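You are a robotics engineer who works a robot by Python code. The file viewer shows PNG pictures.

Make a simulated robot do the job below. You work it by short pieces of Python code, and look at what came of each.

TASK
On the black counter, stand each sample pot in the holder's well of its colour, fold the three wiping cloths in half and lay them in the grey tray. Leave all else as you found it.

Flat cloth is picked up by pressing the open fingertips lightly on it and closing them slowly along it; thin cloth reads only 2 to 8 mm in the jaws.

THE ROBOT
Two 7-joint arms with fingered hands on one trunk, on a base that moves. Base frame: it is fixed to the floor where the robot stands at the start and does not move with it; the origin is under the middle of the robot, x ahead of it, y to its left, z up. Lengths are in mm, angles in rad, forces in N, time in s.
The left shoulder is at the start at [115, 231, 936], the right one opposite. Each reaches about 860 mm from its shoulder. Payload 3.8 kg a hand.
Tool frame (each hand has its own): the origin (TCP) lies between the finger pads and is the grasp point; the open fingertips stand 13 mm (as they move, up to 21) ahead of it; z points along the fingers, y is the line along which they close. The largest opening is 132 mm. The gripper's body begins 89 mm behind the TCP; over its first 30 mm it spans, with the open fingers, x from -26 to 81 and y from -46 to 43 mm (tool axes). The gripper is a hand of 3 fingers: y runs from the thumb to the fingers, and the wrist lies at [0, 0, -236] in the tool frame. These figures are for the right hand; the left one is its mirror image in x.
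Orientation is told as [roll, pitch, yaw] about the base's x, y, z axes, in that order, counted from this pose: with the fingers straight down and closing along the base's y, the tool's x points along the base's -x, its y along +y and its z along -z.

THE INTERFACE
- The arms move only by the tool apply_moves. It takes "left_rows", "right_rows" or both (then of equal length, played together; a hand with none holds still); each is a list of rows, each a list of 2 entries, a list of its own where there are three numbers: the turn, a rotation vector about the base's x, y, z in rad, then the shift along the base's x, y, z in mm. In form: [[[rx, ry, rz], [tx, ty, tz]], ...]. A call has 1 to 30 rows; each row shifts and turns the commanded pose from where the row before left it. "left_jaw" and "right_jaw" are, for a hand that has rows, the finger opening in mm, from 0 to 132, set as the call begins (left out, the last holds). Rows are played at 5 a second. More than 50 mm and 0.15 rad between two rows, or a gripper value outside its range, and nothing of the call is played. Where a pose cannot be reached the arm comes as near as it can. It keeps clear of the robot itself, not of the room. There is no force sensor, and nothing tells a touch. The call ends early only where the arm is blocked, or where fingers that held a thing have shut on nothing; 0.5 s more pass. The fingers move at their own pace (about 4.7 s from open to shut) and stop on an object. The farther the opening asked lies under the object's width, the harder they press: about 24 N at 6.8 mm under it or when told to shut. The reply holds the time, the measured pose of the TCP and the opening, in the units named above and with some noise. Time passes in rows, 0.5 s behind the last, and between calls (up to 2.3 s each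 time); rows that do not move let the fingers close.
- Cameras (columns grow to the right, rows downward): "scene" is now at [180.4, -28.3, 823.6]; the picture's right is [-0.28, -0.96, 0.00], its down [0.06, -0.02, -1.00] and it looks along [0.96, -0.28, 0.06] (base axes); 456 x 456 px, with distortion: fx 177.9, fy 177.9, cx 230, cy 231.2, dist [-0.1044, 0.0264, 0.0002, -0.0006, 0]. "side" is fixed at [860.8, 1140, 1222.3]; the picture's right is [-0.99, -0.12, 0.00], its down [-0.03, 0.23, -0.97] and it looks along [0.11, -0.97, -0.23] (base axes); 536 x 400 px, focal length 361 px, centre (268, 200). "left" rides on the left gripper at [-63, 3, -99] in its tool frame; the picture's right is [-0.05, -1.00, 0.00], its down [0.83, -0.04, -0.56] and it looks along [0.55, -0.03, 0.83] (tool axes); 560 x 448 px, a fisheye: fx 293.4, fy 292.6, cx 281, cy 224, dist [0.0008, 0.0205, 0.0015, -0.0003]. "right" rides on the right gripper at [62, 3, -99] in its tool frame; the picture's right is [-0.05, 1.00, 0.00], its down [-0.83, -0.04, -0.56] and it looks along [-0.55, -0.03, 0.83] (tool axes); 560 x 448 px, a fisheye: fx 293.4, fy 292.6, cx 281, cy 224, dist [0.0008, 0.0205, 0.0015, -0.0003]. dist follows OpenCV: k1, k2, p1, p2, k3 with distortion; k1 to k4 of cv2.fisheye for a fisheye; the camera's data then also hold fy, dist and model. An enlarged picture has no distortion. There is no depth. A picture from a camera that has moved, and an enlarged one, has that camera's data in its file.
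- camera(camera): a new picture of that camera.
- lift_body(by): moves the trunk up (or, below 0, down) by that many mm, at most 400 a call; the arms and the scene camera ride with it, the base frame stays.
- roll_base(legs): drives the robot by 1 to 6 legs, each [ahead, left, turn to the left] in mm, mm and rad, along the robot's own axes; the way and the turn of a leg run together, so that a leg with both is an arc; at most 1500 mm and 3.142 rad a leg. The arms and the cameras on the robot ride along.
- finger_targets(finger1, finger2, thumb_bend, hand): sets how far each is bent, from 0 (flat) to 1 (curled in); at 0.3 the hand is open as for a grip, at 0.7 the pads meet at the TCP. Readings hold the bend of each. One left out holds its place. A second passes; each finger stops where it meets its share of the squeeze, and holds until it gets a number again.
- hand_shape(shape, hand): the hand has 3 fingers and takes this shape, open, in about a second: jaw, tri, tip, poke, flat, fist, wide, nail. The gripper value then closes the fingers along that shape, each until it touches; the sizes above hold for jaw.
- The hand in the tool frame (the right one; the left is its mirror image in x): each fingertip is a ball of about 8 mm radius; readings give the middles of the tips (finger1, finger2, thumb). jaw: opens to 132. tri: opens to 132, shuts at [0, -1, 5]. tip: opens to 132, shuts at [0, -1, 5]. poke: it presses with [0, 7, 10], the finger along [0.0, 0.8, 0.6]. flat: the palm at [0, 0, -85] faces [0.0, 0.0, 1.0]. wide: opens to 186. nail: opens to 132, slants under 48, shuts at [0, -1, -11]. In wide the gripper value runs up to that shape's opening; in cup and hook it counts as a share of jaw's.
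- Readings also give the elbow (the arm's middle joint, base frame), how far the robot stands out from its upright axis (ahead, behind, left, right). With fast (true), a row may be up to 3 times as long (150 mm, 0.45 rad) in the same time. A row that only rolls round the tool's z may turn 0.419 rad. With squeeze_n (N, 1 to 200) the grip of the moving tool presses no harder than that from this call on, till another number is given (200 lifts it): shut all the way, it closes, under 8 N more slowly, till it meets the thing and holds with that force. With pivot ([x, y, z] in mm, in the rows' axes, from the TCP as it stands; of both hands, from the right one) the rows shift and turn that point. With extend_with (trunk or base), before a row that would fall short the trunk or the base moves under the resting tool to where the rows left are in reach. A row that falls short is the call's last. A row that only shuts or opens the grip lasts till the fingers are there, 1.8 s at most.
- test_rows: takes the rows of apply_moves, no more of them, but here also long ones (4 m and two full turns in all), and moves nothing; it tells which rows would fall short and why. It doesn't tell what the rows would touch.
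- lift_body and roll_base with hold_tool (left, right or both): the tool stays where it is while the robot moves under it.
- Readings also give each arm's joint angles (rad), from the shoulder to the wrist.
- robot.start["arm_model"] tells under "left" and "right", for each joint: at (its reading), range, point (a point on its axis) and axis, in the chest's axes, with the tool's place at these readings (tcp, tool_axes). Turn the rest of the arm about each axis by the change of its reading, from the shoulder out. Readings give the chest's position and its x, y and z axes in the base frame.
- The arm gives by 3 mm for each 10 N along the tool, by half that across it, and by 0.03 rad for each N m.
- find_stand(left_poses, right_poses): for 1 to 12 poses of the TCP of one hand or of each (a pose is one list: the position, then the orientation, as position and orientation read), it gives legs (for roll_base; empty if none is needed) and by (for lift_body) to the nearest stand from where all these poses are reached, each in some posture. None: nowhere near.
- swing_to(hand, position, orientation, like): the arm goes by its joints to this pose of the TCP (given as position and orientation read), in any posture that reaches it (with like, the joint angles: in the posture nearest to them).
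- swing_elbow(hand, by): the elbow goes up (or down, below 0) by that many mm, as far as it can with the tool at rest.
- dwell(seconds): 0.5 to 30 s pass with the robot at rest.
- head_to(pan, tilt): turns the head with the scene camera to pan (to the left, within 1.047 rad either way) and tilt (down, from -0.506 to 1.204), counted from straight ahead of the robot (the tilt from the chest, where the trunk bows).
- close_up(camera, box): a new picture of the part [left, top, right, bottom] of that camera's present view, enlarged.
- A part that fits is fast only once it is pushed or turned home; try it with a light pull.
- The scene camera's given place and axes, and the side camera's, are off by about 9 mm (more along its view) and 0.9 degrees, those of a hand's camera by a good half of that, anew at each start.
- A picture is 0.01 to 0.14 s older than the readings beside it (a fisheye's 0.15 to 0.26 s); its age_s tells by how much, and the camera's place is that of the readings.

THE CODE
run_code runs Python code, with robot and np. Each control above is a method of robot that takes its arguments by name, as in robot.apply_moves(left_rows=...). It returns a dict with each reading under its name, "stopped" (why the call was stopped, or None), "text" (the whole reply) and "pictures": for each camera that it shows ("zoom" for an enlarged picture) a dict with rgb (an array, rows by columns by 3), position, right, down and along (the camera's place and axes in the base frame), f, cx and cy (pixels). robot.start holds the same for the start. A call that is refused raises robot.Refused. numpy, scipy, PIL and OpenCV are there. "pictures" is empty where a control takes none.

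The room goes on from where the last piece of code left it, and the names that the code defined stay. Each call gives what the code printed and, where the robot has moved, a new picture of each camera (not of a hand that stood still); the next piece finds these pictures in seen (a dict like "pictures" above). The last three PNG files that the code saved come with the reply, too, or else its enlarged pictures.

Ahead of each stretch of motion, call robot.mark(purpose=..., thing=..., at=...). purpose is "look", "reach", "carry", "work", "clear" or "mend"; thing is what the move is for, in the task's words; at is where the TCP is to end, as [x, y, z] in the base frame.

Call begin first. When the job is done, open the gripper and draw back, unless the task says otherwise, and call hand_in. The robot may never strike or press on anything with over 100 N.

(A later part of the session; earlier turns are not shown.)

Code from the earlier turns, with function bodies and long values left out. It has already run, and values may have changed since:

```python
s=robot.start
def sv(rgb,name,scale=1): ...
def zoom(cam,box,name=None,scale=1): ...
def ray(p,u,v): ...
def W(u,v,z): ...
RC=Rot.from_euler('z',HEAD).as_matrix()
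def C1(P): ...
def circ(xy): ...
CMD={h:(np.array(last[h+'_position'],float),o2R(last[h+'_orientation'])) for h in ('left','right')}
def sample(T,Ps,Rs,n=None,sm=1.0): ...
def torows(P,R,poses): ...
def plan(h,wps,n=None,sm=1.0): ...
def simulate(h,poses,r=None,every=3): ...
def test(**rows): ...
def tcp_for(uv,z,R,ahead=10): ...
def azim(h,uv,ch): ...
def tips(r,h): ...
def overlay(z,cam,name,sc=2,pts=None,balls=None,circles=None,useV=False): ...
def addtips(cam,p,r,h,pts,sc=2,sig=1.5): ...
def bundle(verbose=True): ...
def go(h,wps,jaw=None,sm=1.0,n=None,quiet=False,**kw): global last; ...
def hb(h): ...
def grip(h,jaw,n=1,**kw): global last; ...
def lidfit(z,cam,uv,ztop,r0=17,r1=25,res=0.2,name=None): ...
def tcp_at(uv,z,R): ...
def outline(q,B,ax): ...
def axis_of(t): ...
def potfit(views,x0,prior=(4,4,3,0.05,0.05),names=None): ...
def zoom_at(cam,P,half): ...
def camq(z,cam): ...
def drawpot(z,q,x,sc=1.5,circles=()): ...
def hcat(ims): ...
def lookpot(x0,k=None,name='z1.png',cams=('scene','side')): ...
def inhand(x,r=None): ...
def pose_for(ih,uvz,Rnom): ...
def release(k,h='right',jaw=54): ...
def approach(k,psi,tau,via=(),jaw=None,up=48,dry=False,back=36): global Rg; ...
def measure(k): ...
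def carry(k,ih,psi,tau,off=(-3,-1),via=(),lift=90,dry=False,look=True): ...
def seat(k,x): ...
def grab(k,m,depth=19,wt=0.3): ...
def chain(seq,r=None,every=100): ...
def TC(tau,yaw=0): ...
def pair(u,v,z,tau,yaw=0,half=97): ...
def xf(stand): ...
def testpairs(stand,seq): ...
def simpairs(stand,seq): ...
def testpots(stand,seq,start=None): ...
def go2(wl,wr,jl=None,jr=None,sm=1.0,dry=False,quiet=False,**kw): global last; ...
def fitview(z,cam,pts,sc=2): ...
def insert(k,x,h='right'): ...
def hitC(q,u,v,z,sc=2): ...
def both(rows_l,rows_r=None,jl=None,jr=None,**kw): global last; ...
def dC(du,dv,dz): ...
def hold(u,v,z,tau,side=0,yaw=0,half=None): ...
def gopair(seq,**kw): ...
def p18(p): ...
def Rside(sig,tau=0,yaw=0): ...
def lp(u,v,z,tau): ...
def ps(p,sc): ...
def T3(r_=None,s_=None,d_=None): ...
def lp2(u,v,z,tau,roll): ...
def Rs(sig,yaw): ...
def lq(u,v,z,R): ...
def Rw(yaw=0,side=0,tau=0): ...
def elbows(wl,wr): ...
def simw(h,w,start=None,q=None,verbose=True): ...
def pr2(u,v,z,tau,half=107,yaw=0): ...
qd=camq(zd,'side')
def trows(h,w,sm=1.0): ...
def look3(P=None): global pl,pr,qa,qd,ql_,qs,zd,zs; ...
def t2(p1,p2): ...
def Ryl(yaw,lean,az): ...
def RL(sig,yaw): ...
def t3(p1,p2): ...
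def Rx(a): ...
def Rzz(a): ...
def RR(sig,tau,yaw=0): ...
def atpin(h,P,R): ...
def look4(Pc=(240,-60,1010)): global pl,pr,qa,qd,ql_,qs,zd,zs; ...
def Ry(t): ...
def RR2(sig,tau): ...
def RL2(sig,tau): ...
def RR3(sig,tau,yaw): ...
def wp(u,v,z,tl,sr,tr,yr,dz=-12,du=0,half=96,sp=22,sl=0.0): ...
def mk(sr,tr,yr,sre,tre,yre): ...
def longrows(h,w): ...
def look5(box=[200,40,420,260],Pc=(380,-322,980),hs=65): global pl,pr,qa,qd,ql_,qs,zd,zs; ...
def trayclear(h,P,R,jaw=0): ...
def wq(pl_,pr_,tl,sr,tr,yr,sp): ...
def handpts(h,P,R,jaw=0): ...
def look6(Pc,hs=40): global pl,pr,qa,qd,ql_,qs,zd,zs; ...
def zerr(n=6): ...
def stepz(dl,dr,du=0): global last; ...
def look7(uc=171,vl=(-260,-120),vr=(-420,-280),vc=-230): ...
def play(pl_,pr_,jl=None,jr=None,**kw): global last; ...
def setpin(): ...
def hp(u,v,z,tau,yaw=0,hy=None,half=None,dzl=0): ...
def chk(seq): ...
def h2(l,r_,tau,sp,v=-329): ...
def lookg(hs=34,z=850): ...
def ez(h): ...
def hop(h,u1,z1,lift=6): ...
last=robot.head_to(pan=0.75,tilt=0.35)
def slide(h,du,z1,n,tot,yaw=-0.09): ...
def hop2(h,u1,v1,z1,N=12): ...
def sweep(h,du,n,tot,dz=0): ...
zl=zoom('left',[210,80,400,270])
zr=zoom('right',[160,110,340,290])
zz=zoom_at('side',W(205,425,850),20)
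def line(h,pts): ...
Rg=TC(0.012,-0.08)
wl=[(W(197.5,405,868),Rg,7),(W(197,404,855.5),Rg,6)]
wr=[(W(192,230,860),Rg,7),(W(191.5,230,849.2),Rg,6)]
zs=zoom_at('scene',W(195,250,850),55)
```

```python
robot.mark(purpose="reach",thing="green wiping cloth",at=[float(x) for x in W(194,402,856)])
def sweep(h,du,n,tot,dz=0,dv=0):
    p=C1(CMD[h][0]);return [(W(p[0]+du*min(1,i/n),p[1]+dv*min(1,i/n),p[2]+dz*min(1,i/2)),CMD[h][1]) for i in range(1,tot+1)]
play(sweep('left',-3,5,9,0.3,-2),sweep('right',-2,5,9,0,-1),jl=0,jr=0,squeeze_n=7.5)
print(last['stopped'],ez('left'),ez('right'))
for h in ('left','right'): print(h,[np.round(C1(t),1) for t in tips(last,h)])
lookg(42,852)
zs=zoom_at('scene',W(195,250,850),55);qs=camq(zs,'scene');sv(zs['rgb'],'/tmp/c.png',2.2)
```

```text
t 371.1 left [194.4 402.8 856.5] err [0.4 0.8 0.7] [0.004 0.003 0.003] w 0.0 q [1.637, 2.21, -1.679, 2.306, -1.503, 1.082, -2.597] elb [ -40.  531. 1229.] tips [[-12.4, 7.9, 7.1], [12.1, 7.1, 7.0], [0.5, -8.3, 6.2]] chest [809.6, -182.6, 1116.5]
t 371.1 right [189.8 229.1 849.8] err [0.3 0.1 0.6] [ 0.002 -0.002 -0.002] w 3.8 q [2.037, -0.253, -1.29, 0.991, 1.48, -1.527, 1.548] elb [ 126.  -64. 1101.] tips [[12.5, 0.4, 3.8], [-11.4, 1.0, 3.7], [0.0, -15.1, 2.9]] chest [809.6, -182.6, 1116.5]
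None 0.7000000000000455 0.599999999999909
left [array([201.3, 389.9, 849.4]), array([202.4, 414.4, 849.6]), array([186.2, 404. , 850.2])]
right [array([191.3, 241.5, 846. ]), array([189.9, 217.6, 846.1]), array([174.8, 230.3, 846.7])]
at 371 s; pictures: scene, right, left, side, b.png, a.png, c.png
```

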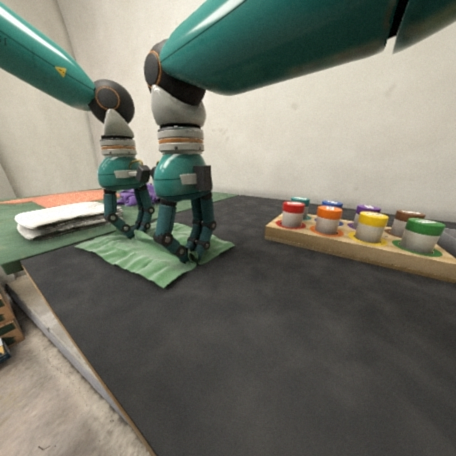

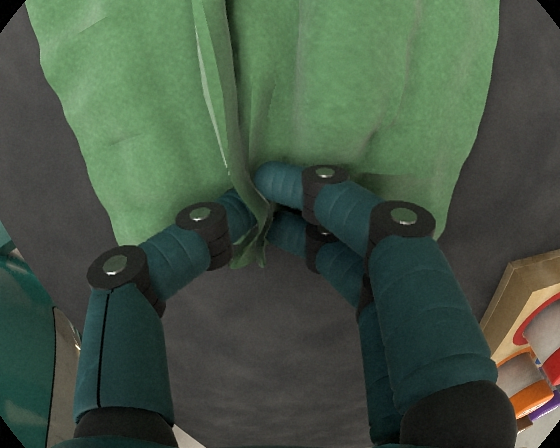

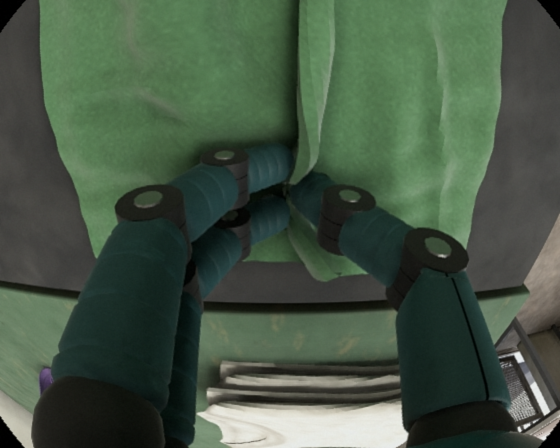

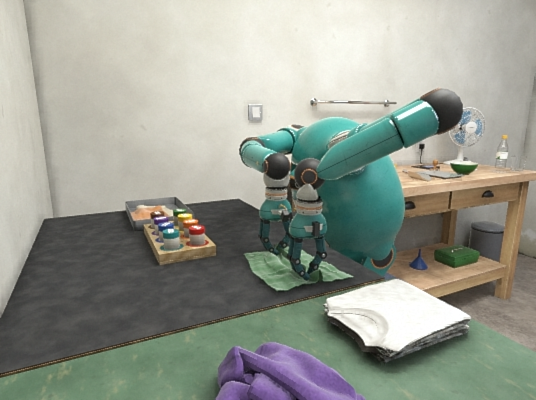

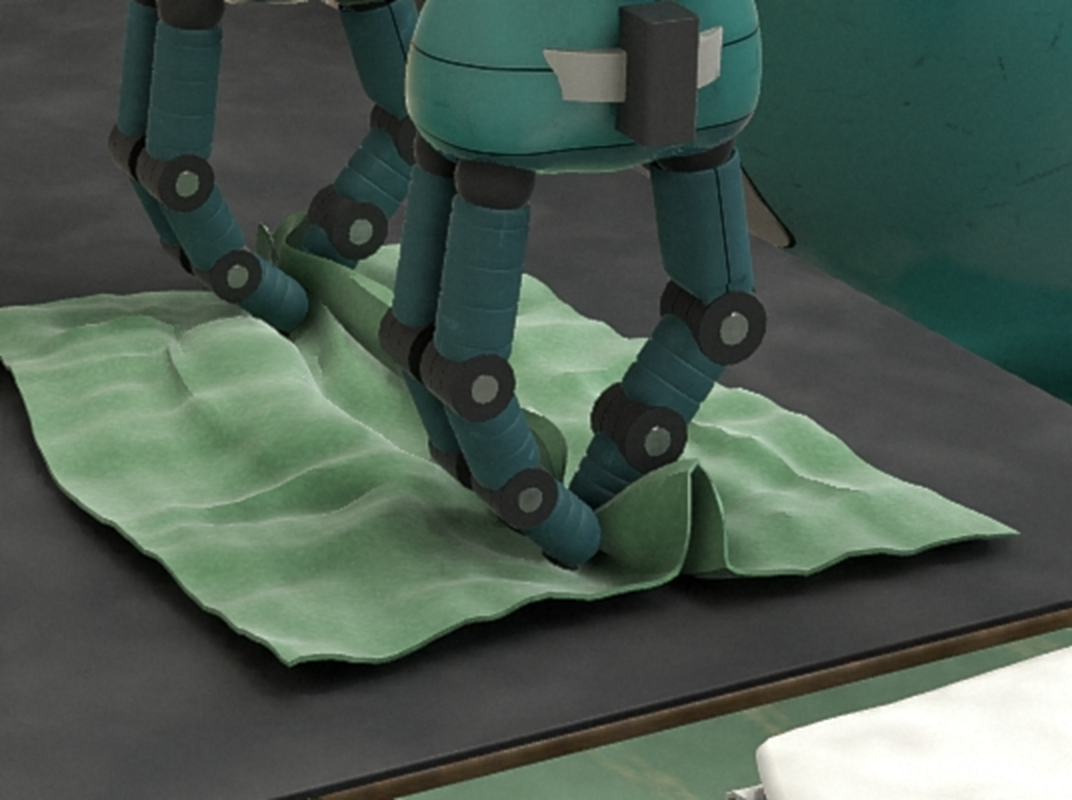

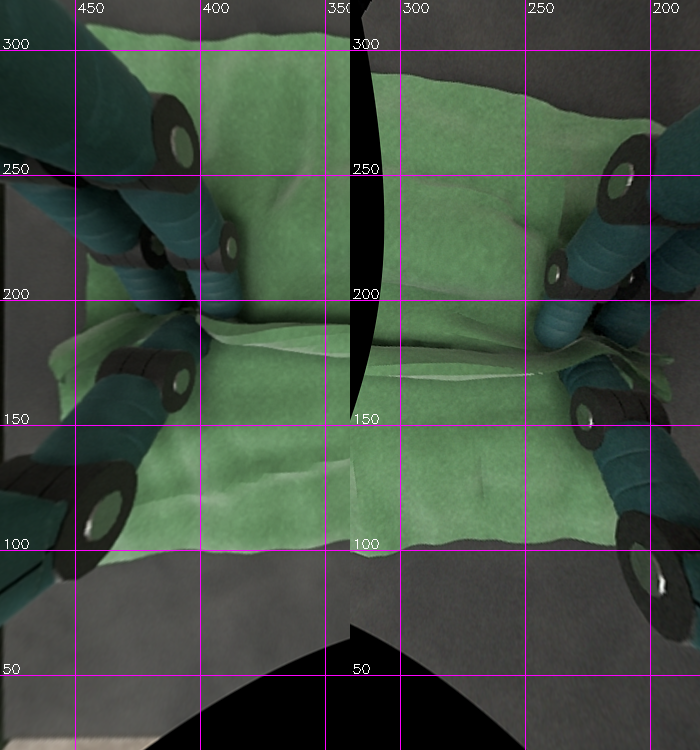

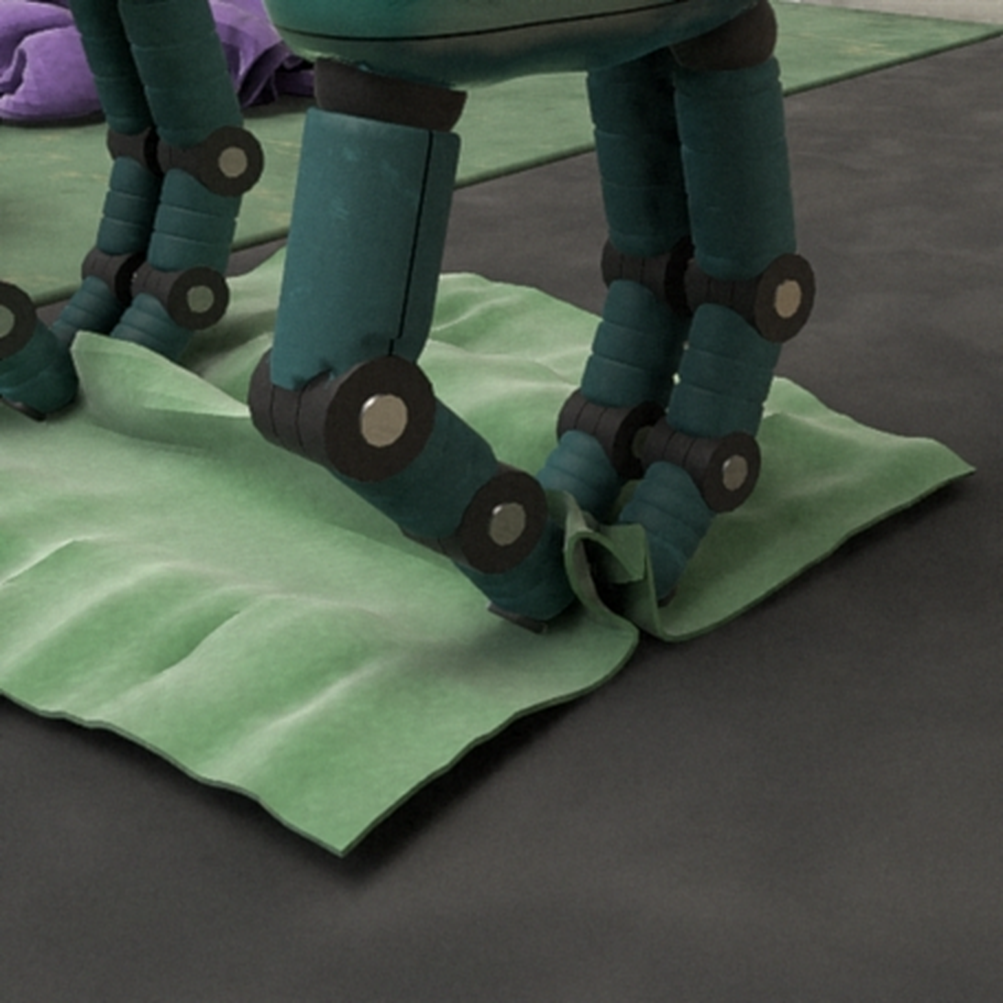

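```python
zl=zoom('left',[210,100,400,290]);zr=zoom('right',[170,110,350,290])
sv(zl['rgb'],'/tmp/a.png',1.6);sv(zr['rgb'],'/tmp/b.png',1.6)
zz=zoom_at('side',W(195,415,850),20);sv(zz['rgb'],'/tmp/c.png',2)
print(last['left_bend'],last['right_bend'])
```

```text
[0.7, 0.7, 0.7] [0.73, 0.73, 0.65]
at 371 s; pictures: a.png, b.png, c.png
```

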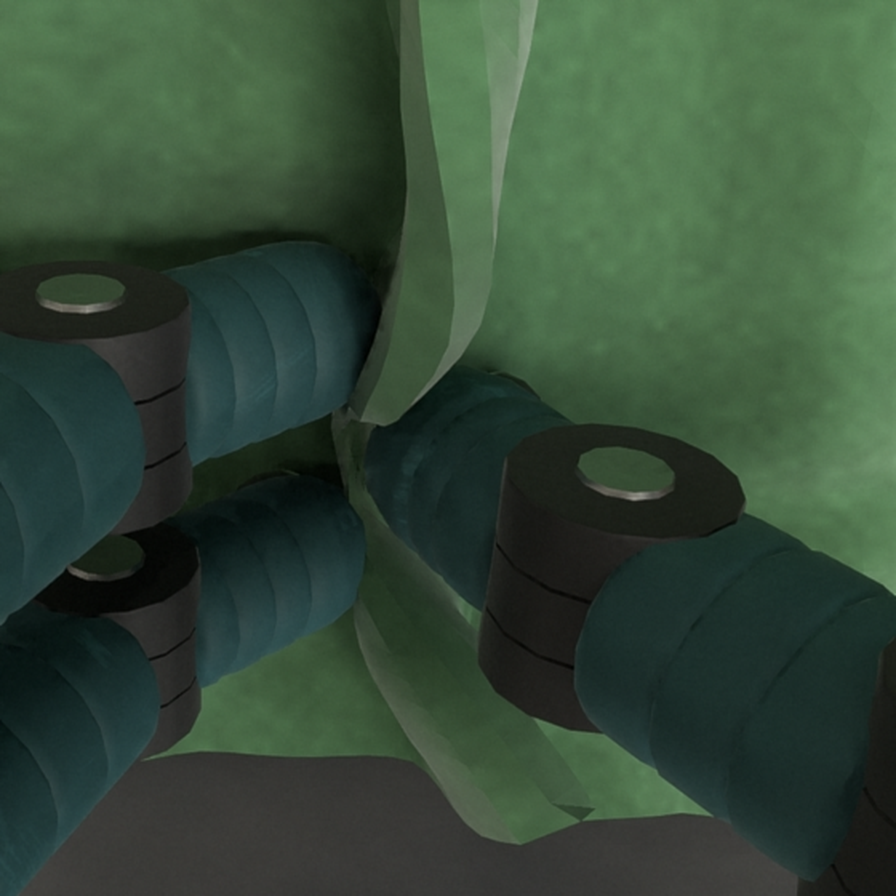

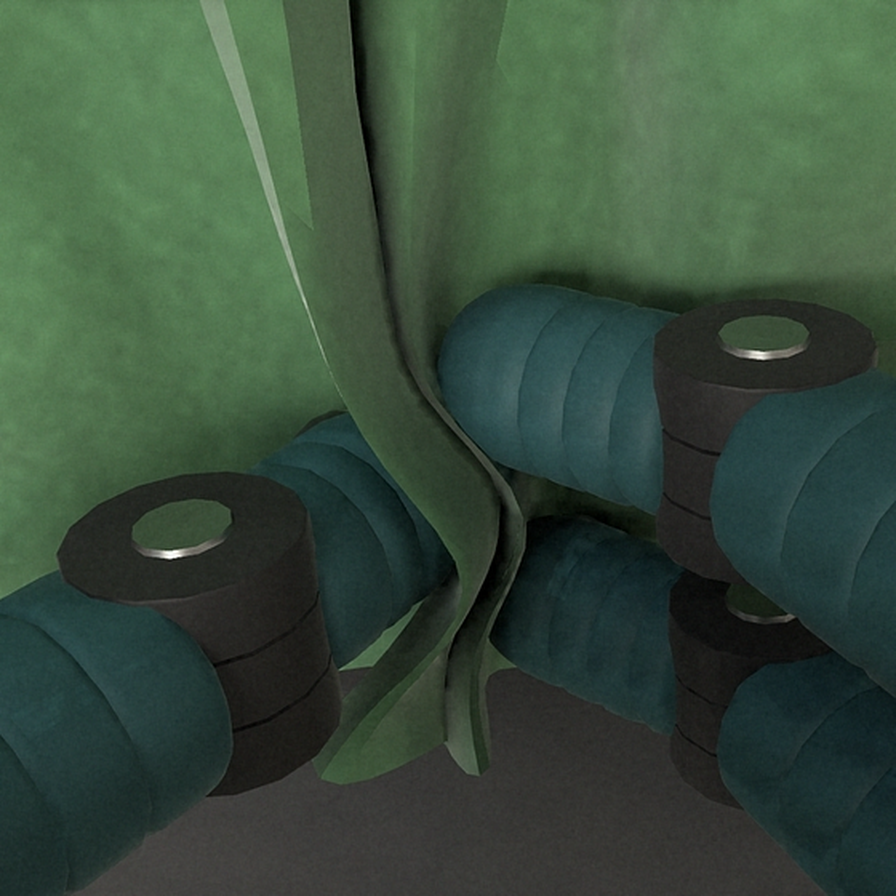

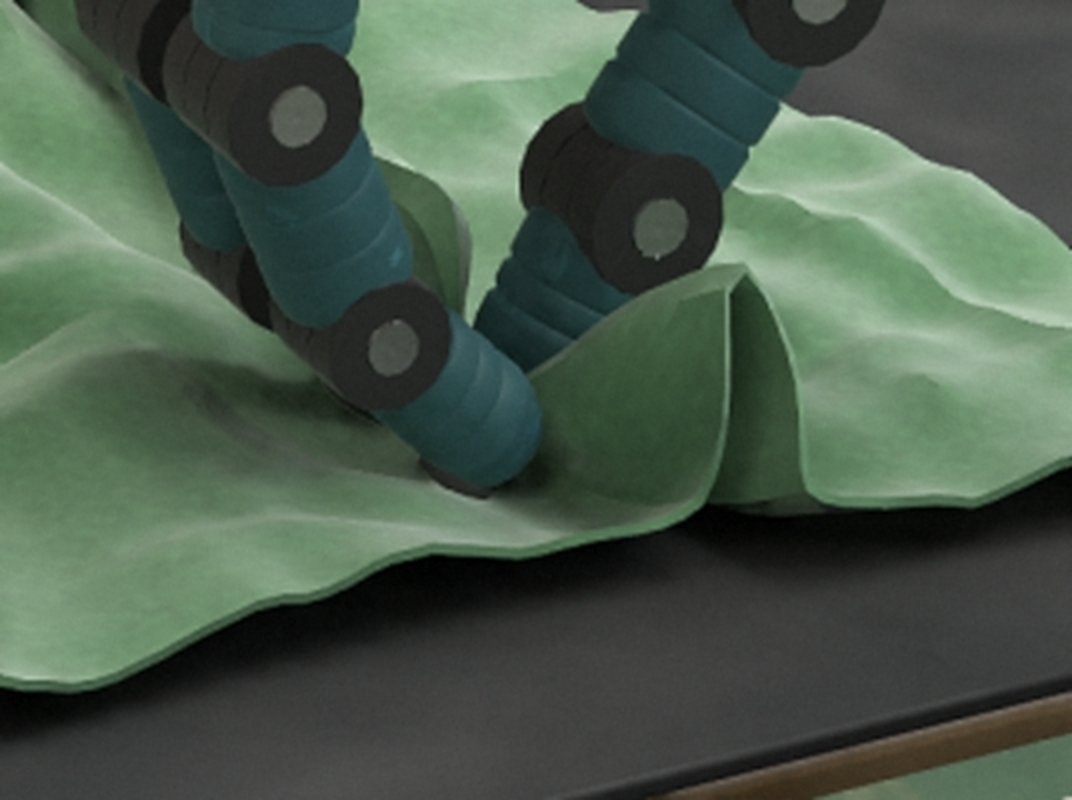

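```python
p=setpin()
pc=(p['left']+p['right'])/2;d=p['left']-p['right'];yw=-np.arctan2(d[0],d[1]);print(pc,yw,np.linalg.norm(d))
HALF=round(np.linalg.norm(d)/2-1,1);print(HALF)
seq=[(hp(pc[0],pc[1],pc[2]+14,0.015,yw,-0.075),5),(hp(pc[0]+1,pc[1]-1,pc[2]+70,0.04,yw*0.6,-0.05),11)]
print(chk(seq));gopair(seq,dry=True)
```

```text
{'left': array([ 0.175, -0.4  ,  6.625]), 'right': array([ 0.275, -7.2  ,  3.325])} {'left': array([189.7, 402.2, 845.7]), 'right': array([186.9, 230.8, 846.8])} 171.4263982005105
[188.3  316.5  846.25] -0.01633460305871354 171.4263982005105
84.7
left lowest elbow, wrist [1229. 1093.] err 0.0 max dq 0.03 end q [ 1.73  2.32 -1.52  2.33 -1.35  1.27 -2.63] elb [ -76.  529. 1233.]
right lowest elbow, wrist [1101. 1087.] err 0.0 max dq 0.02 end q [ 2.16 -0.21 -1.19  1.02  1.53 -1.62  1.54] elb [ 127.  -64. 1140.]
True
11 every row is in reach
left fingertips at the last pose, as now bent (base frame): [[888.0, 330.0, 919.0], [876.0, 351.0, 919.0], [869.0, 333.0, 920.0]]
right fingertips at the last pose, as now bent (base frame): [[961.0, 203.0, 915.0], [974.0, 183.0, 915.0], [955.0, 185.0, 915.0]]
at 371 s; pictures: scene, side
```

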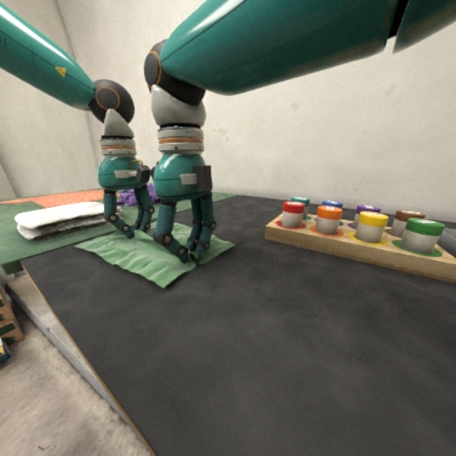

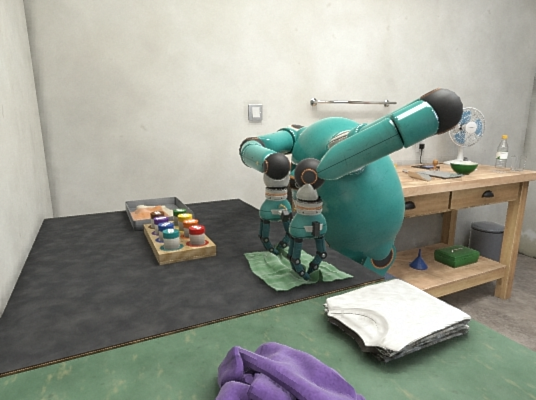

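```python
HALF=85.3
robot.mark(purpose="work",thing="green wiping cloth",at=[float(x) for x in W(192,401,905)])
seq=[(hp(pc[0],pc[1],pc[2]+14,0.015,yw,-0.075),5),(hp(pc[0]+1,pc[1]-1,pc[2]+55,0.03,yw*0.6,-0.055),10)]
r=gopair(seq,sm=1.0)
look6((190,345,875),48)
zs=zoom_at('scene',W(190,260,875),70);qs=camq(zs,'scene');sv(zs['rgb'],'/tmp/c.png',2.2)
zl=zoom('left',[210,100,400,290]);sv(zl['rgb'],'/tmp/a.png',1.6)
```

```text
t 373.4 left [193.9 401.2 911.5] err [-0.4  0.6  0.1] [ 0.006  0.001 -0.001] w 0.0 q [1.73, 2.3, -1.564, 2.327, -1.389, 1.244, -2.62] elb [ -69.  531. 1231.] tips [[-11.4, 5.6, 5.9], [12.2, 5.5, 6.5], [-0.2, -7.7, 5.2]] chest [809.6, -182.6, 1116.4]
t 373.4 right [190.7 228.5 904.1] err [-0.3 -0.1  0.3] [-0.002  0.006 -0.003] w 3.8 q [2.14, -0.218, -1.223, 1.014, 1.541, -1.593, 1.536] elb [ 128.  -64. 1134.] tips [[12.5, 0.4, 3.8], [-11.4, 1.0, 3.7], [0.0, -15.1, 2.9]] chest [809.6, -182.6, 1116.4]
at 373 s; pictures: scene, right, left, side, b.png, c.png, a.png
```

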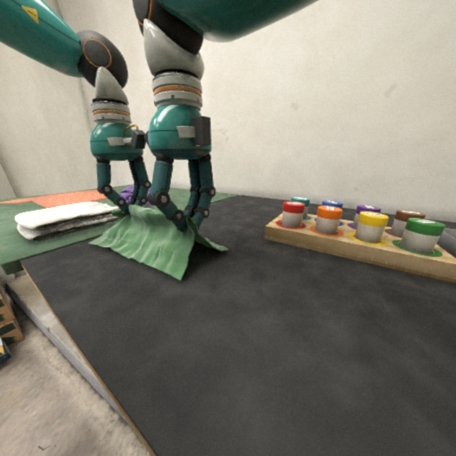

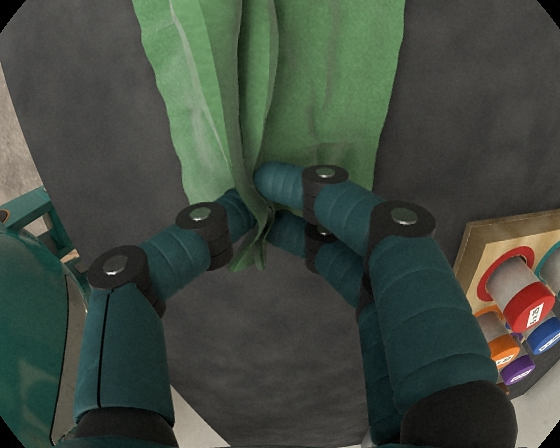

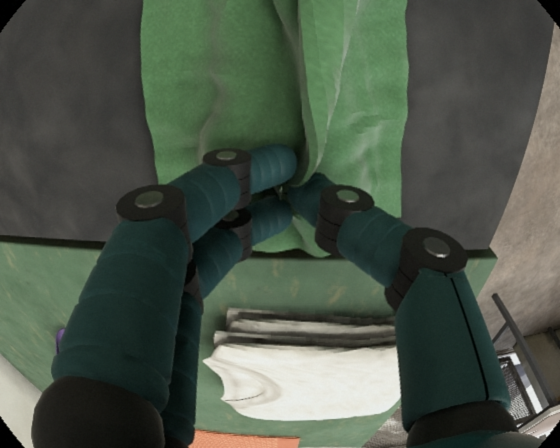

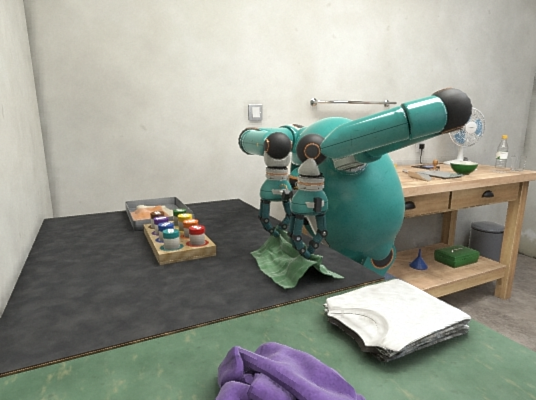

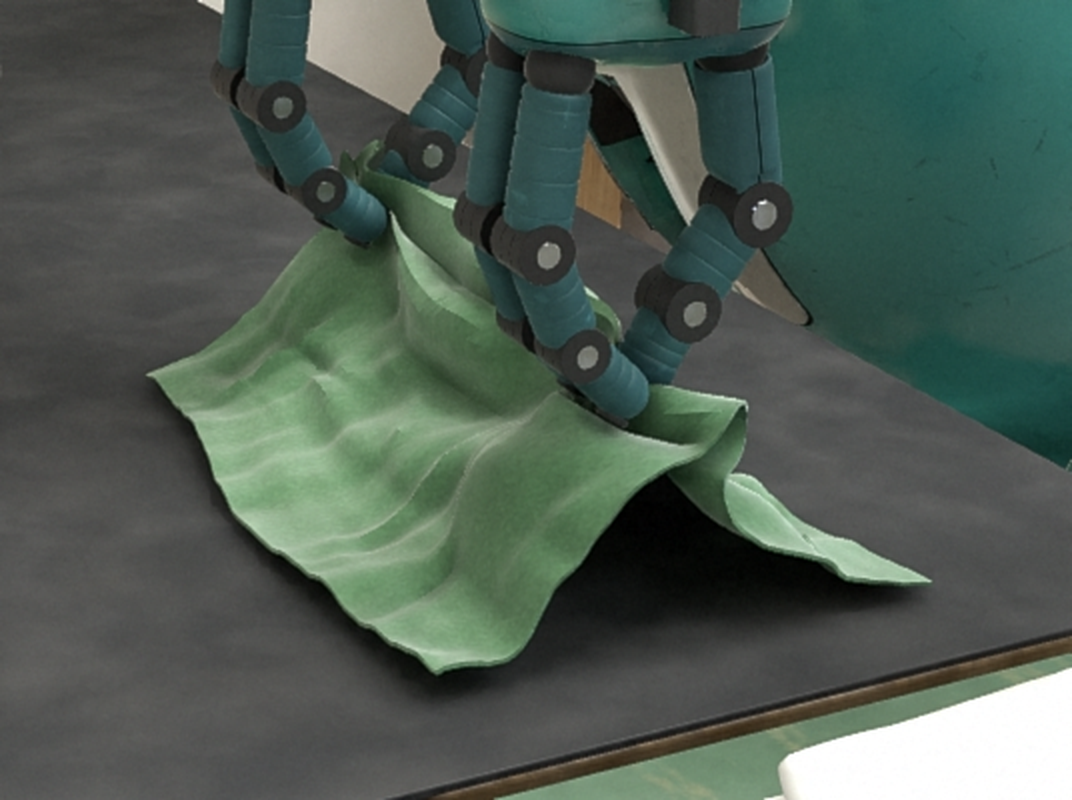

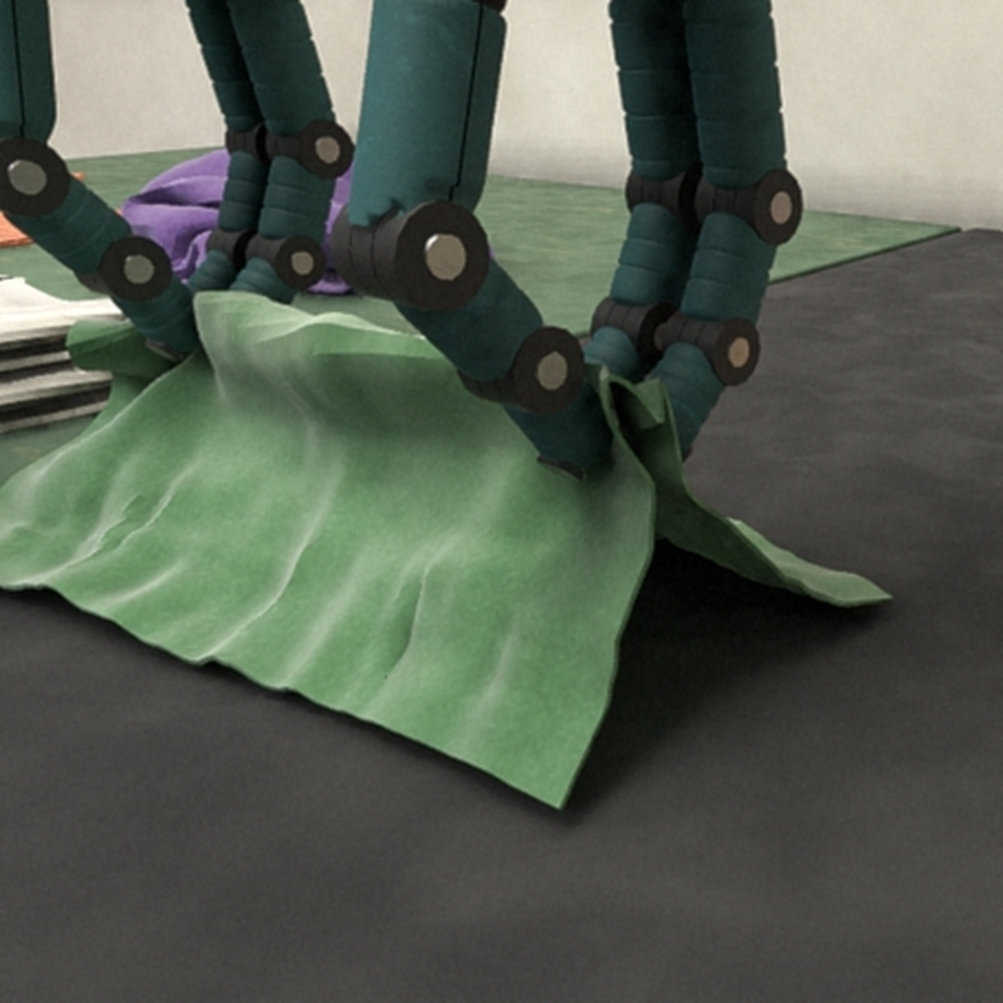

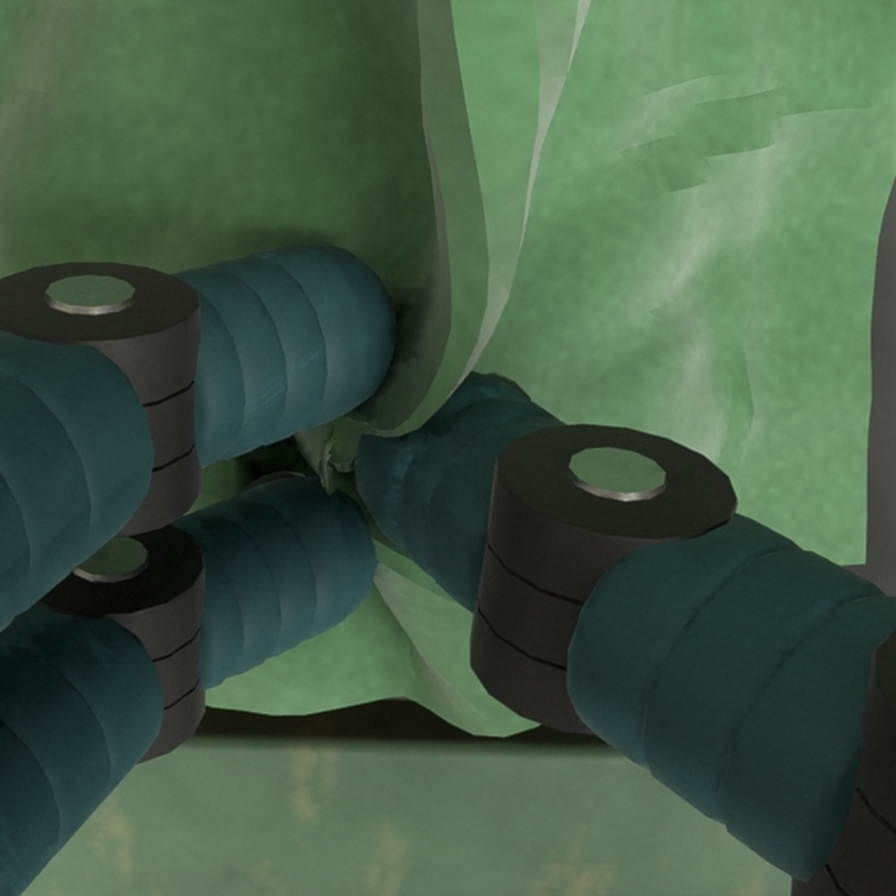

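```python
robot.mark(purpose="work",thing="green wiping cloth",at=[float(x) for x in W(200,385,1000)])
seq=[(hp(190,313,950,0.08,0,-0.035),12),(hp(198,300,992,0.16,0,-0.01),14)]
assert chk(seq)
r=gopair(seq,sm=1.2)
look6((195,330,930),48)
zs=zoom_at('scene',W(195,270,935),70);qs=camq(zs,'scene');sv(zs['rgb'],'/tmp/c.png',2)
print(zs['rgb'].shape)
```

```text
left lowest elbow, wrist [1227. 1151.] err 0.0 max dq 0.03 end q [ 1.85  2.39 -1.32  2.35 -1.25  1.42 -2.55] elb [ -99.  529. 1227.]
right lowest elbow, wrist [1136. 1143.] err 0.0 max dq 0.02 end q [ 2.29 -0.11 -1.14  1.15  1.55 -1.68  1.56] elb [ 132.  -81. 1191.]
t 376.0 left [ 200.9  385.5 1002.3] err [-0.5  0.3  0.2] [ 0.003 -0.     0.001] w 0.0 q [1.855, 2.384, -1.33, 2.354, -1.255, 1.426, -2.546] elb [ -99.  530. 1228.] tips [[-11.4, 5.6, 5.9], [12.2, 5.5, 6.5], [-0.2, -7.7, 5.2]] chest [809.3, -182.5, 1117.6]
t 376.0 right [199.7 212.8 995.1] err [-0.4 -0.5 -0.3] [0.    0.005 0.   ] w 3.8 q [2.276, -0.112, -1.121, 1.147, 1.534, -1.696, 1.557] elb [ 132.  -81. 1188.] tips [[12.5, 0.4, 3.8], [-11.4, 1.0, 3.7], [0.0, -15.1, 2.9]] chest [809.3, -182.5, 1117.6]
(456, 456, 3)
at 376 s; pictures: scene, right, left, side, b.png, c.png
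```

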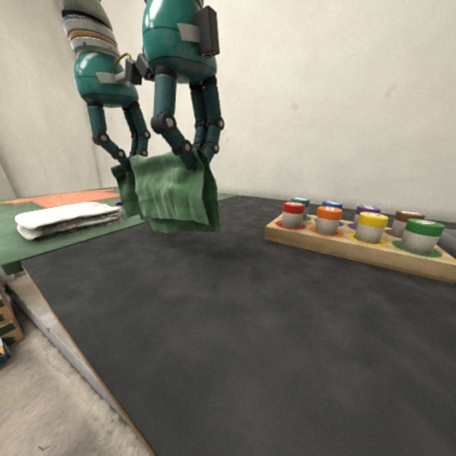

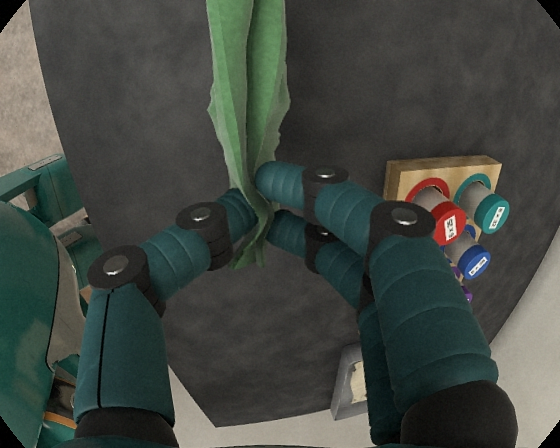

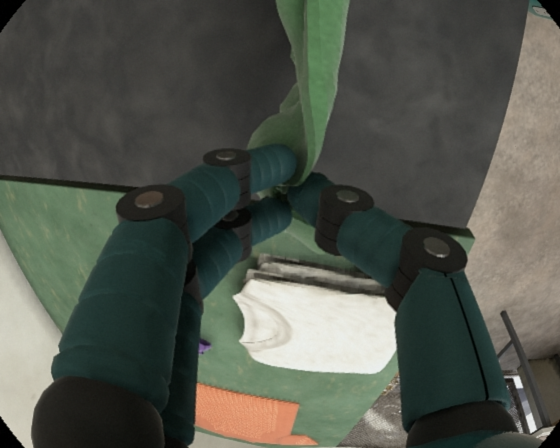

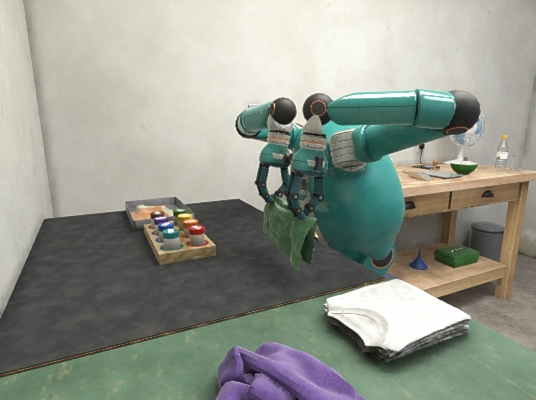

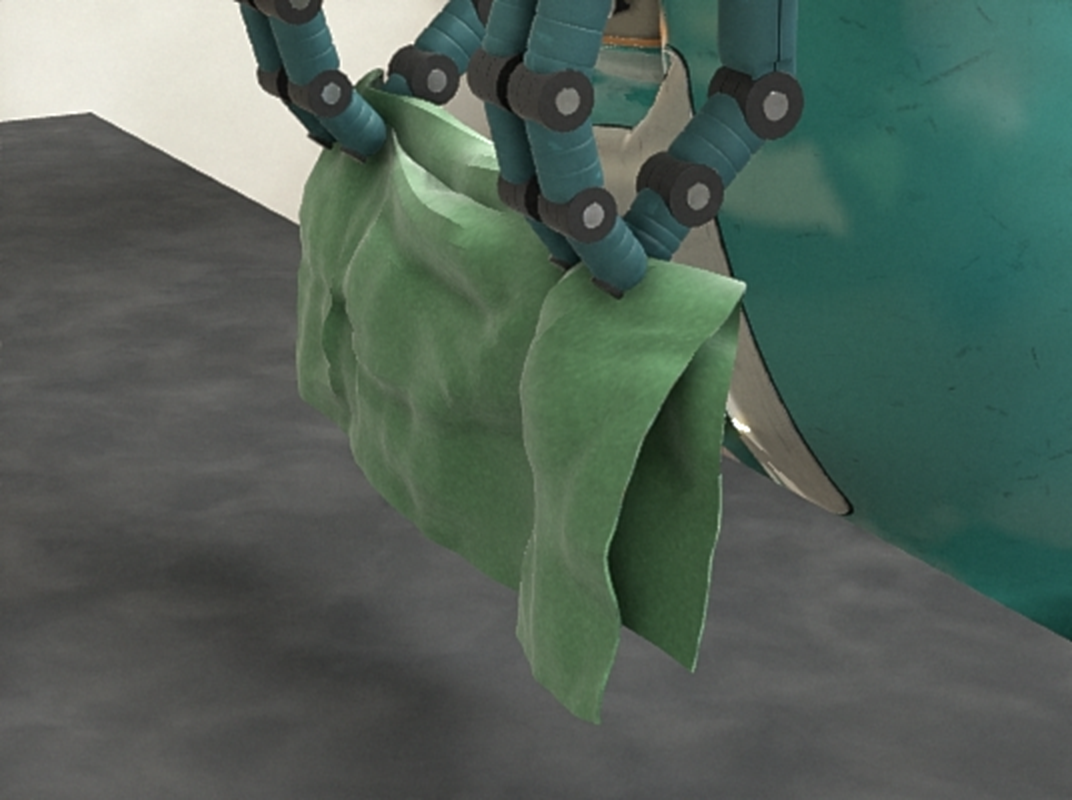

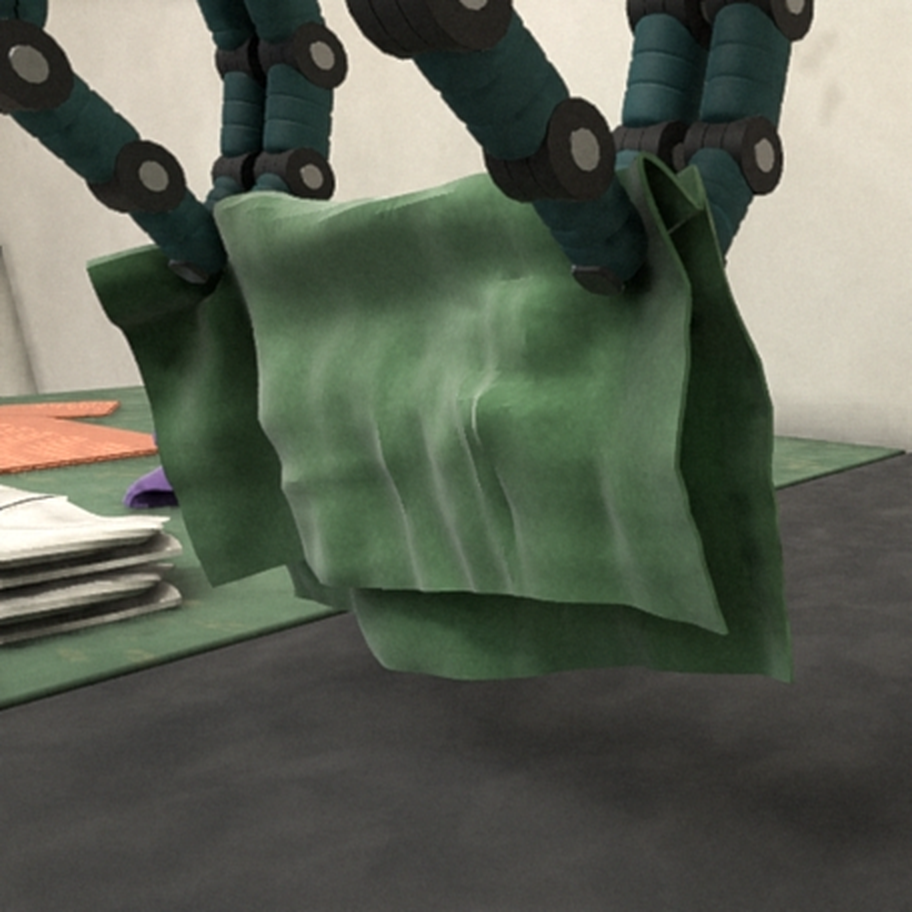

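```python
print('near-left',T3(None,(215,585),(694,671)))
print('crest-left',T3(None,(88,266),(745,284)))
print('far-right',T3(None,(791,682),(299,393)))
def atplane(q,px,ax,val,sc=2):
    o,d=ray(q,*ps(px,sc));o=C1(o);d=np.array(d)@RC;t=(val-o[ax])/d[ax];return np.round(o+t*d,1)
try:
    for v in (180,190,200): print(v,'near-right',atplane(qs,(727,634),1,v),'far-right',atplane(qs,(791,682),1,v))
    for v in (410,420,430): print(v,'far-left',atplane(qd,(598,723),1,v),'near-left',atplane(qd,(694,671),1,v))
    for u in (180,190,200,210): print(u,'near mid',atplane(qs,(480,594),0,u),atplane(qs,(325,585),0,u),'far mid',atplane(qs,(500,678),0,u),atplane(qs,(390,668),0,u))
except Exception as e: print(e)
```

```text
near-left (array([195.7, 416.1, 879. ]), [0.2, 0.2])
crest-left (array([170.6, 398.5, 983.3]), [0.0, 0.0])
far-right (array([204.9, 178.4, 891.8]), [0.2, 0.2])
180 near-right [182.5 180.  910.3] far-right [207.  180.  890.7]
190 near-right [195.1 190.  904.7] far-right [221.4 190.  883.7]
200 near-right [207.7 200.  899.1] far-right [235.8 200.  876.7]
410 far-left [222.5 410.  866.4] near-left [191.5 410.  876. ]
420 far-left [228.6 420.  871.6] near-left [198.  420.  881.1]
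430 far-left [234.6 430.  876.9] near-left [204.5 430.  886.2]
180 near mid [180.  257.5 906.9] [180.  324.5 898.2] far mid [180.  253.5 884.7] [180.  299.8 877.7]
190 near mid [190.  270.  902.2] [190.  340.8 893. ] far mid [190.  265.8 878.7] [190.  314.7 871.4]
200 near mid [200.  282.5 897.5] [200.  357.1 887.8] far mid [200.  278.  872.8] [200.  329.6 865. ]
210 near mid [210.  295.  892.9] [210.  373.4 882.6] far mid [210.  290.3 866.9] [210.  344.5 858.7]
at 376 s; pictures: none, as the robot has not moved
```

```python
V0=-329
carry=[(hp(215,255,1015,0.22),40),(hp(232,50,1022,0.3),45),(hp(245,-200,1022,0.38),45),(hp(290,V0+6,1020,0.45),35),(hp(338,V0,1005,0.5),20)]
print(chk(carry))
for tau in (0.35,0.45,0.55,0.65,0.75):
    for u in (440,460,480):
        out=[]
        seq=carry+[(hp(400,V0,945,(0.5+tau)/2+0.03),15),(hp(u,V0,890,tau),15)]
        for h in ('left','right'):
            q,_,lo,E=simw(h,[(*a_[h],s_) for a_,s_ in seq],verbose=False);out.append((h,round(E,1),np.round(lo).tolist(),np.round(q,2).tolist()))
        print(tau,u,out)
print([[j['range'] for j in s['arm_model'][h]['joints']] if 'joints' in s['arm_model'][h] else list(s['arm_model'][h]) for h in ('left','right')])
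```

```text
left lowest elbow, wrist [1222. 1222.] err 0.0 max dq 0.2 end q [ 2.29  0.22 -1.43  1.14 -1.74  1.55 -1.54] elb [ 204.   54. 1222.]
right lowest elbow, wrist [1163. 1218.] err 0.0 max dq 0.16 end q [ 1.54  1.51 -0.87  1.83  1.48 -1.31  0.55] elb [ -41. -540. 1163.]
True
0.35 440 [('left', np.float64(3.1), [1126.0, 1121.0], [2.1, -0.12, -1.53, 0.19, -1.6, 1.31, -2.16]), ('right', np.float64(0.0), [1103.0, 1117.0], [1.58, 1.08, -1.02, 1.24, 1.37, -1.29, 0.32])]
0.35 460 [('left', np.float64(12.0), [1125.0, 1119.0], [2.1, -0.1, -1.56, 0.19, -1.57, 1.27, -2.19]), ('right', np.float64(0.0), [1102.0, 1117.0], [1.61, 1.01, -1.03, 1.11, 1.37, -1.29, 0.26])]
0.35 480 [('left', np.float64(21.2), [1124.0, 1117.0], [2.09, -0.08, -1.57, 0.19, -1.56, 1.22, -2.21]), ('right', np.float64(0.0), [1102.0, 1117.0], [1.65, 0.93, -1.04, 0.97, 1.37, -1.29, 0.19])]
0.45 440 [('left', np.float64(0.0), [1133.0, 1112.0], [2.08, 0.01, -1.5, 0.55, -1.79, 1.31, -1.92]), ('right', np.float64(0.0), [1099.0, 1108.0], [1.52, 1.14, -1.0, 1.37, 1.32, -1.19, 0.39])]
0.45 460 [('left', np.float64(2.2), [1121.0, 1112.0], [2.09, -0.13, -1.54, 0.19, -1.68, 1.25, -2.13]), ('right', np.float64(0.0), [1097.0, 1108.0], [1.56, 1.08, -1.01, 1.25, 1.33, -1.19, 0.34])]
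0.45 480 [('left', np.float64(11.2), [1120.0, 1110.0], [2.08, -0.11, -1.57, 0.19, -1.65, 1.2, -2.15]), ('right', np.float64(0.0), [1096.0, 1108.0], [1.59, 1.01, -1.02, 1.13, 1.33, -1.19, 0.28])]
0.55 440 [('left', np.float64(0.0), [1138.0, 1101.0], [2.08, 0.07, -1.55, 0.73, -1.87, 1.28, -1.75]), ('right', np.float64(0.0), [1096.0, 1097.0], [1.46, 1.19, -0.99, 1.47, 1.26, -1.08, 0.46])]
0.55 460 [('left', np.float64(0.0), [1130.0, 1101.0], [2.07, 0.01, -1.54, 0.55, -1.86, 1.25, -1.87]), ('right', np.float64(0.0), [1093.0, 1097.0], [1.5, 1.13, -1.0, 1.37, 1.26, -1.08, 0.41])]
0.55 480 [('left', np.float64(1.9), [1115.0, 1100.0], [2.07, -0.14, -1.55, 0.19, -1.78, 1.18, -2.09]), ('right', np.float64(0.0), [1090.0, 1097.0], [1.53, 1.07, -1.0, 1.26, 1.27, -1.08, 0.36])]
0.65 440 [('left', np.float64(0.0), [1142.0, 1087.0], [2.09, 0.1, -1.61, 0.86, -1.96, 1.27, -1.62]), ('right', np.float64(0.0), [1092.0, 1084.0], [1.4, 1.24, -0.98, 1.57, 1.17, -0.97, 0.54])]
0.65 460 [('left', np.float64(0.0), [1134.0, 1087.0], [2.08, 0.06, -1.6, 0.73, -1.95, 1.24, -1.71]), ('right', np.float64(0.0), [1088.0, 1084.0], [1.44, 1.18, -0.98, 1.47, 1.18, -0.98, 0.49])]
0.65 480 [('left', np.float64(0.0), [1124.0, 1087.0], [2.06, -0.0, -1.59, 0.54, -1.93, 1.19, -1.83]), ('right', np.float64(0.0), [1085.0, 1084.0], [1.47, 1.12, -0.99, 1.37, 1.2, -0.98, 0.44])]
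0.75 440 [('left', np.float64(0.0), [1143.0, 1072.0], [2.1, 0.11, -1.67, 0.95, -2.06, 1.27, -1.49]), ('right', np.float64(0.0), [1087.0, 1069.0], [1.34, 1.28, -0.96, 1.64, 1.06, -0.87, 0.63])]
0.75 460 [('left', np.float64(0.0), [1136.0, 1072.0], [2.08, 0.08, -1.66, 0.84, -2.04, 1.23, -1.57]), ('right', np.float64(0.0), [1083.0, 1069.0], [1.38, 1.22, -0.97, 1.55, 1.08, -0.87, 0.58])]
0.75 480 [('left', np.float64(0.0), [1128.0, 1072.0], [2.07, 0.04, -1.65, 0.7, -2.03, 1.19, -1.66]), ('right', np.float64(0.0), [1079.0, 1069.0], [1.41, 1.16, -0.98, 1.46, 1.1, -0.87, 0.53])]
[['at', 'range', 'point', 'axis', 'slides', 'tcp', 'tool_axes'], ['at', 'range', 'point', 'axis', 'slides', 'tcp', 'tool_axes']]
at 376 s; pictures: none, as the robot has not moved
```

```python
robot.mark(purpose="carry",thing="green wiping cloth",at=[float(x) for x in W(340,-244,1008)])
last=robot.head_to(pan=-0.05,tilt=0.35)
carry=[(hp(213,255,1016,0.22),25),(hp(230,50,1024,0.3),38),(hp(243,-200,1024,0.38),38),(hp(288,V0+8,1023,0.46),30),(hp(338,V0,1006,0.52),16)]
assert chk(carry)
r=gopair(carry,sm=1.5)
look5(box=[215,110,385,280],Pc=(370,-322,925),hs=36)
```

```text
left lowest elbow, wrist [1222. 1221.] err 0.0 max dq 0.17 end q [ 2.29  0.22 -1.43  1.16 -1.75  1.55 -1.52] elb [ 204.   55. 1222.]
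right lowest elbow, wrist [1163. 1217.] err 0.0 max dq 0.14 end q [ 1.52  1.52 -0.86  1.85  1.47 -1.29  0.56] elb [ -45. -542. 1163.]
t 383.0 left [ 338.5 -243.7 1015. ] err [-0.5  0.1 -0.4] [0.004 0.003 0.002] w 0.0 q [2.279, 0.218, -1.403, 1.154, -1.775, 1.578, -1.529] elb [ 205.   54. 1217.] tips [[-11.4, 5.6, 5.9], [12.2, 5.4, 6.4], [-0.6, -7.3, 4.2]] chest [809.7, -182.3, 1116.4]
t 383.0 right [ 338.2 -416.2 1010.9] err [ 0.1 -0.6 -0.6] [-0.005  0.005  0.   ] w 3.8 q [1.609, 1.539, -0.97, 1.847, 1.494, -1.257, 0.562] elb [ -46. -541. 1174.] tips [[12.5, 0.4, 3.8], [-11.4, 1.0, 3.7], [0.0, -15.1, 2.9]] chest [809.7, -182.3, 1116.4]
at 383 s; pictures: scene, right, left, side, a.png, b.png
```

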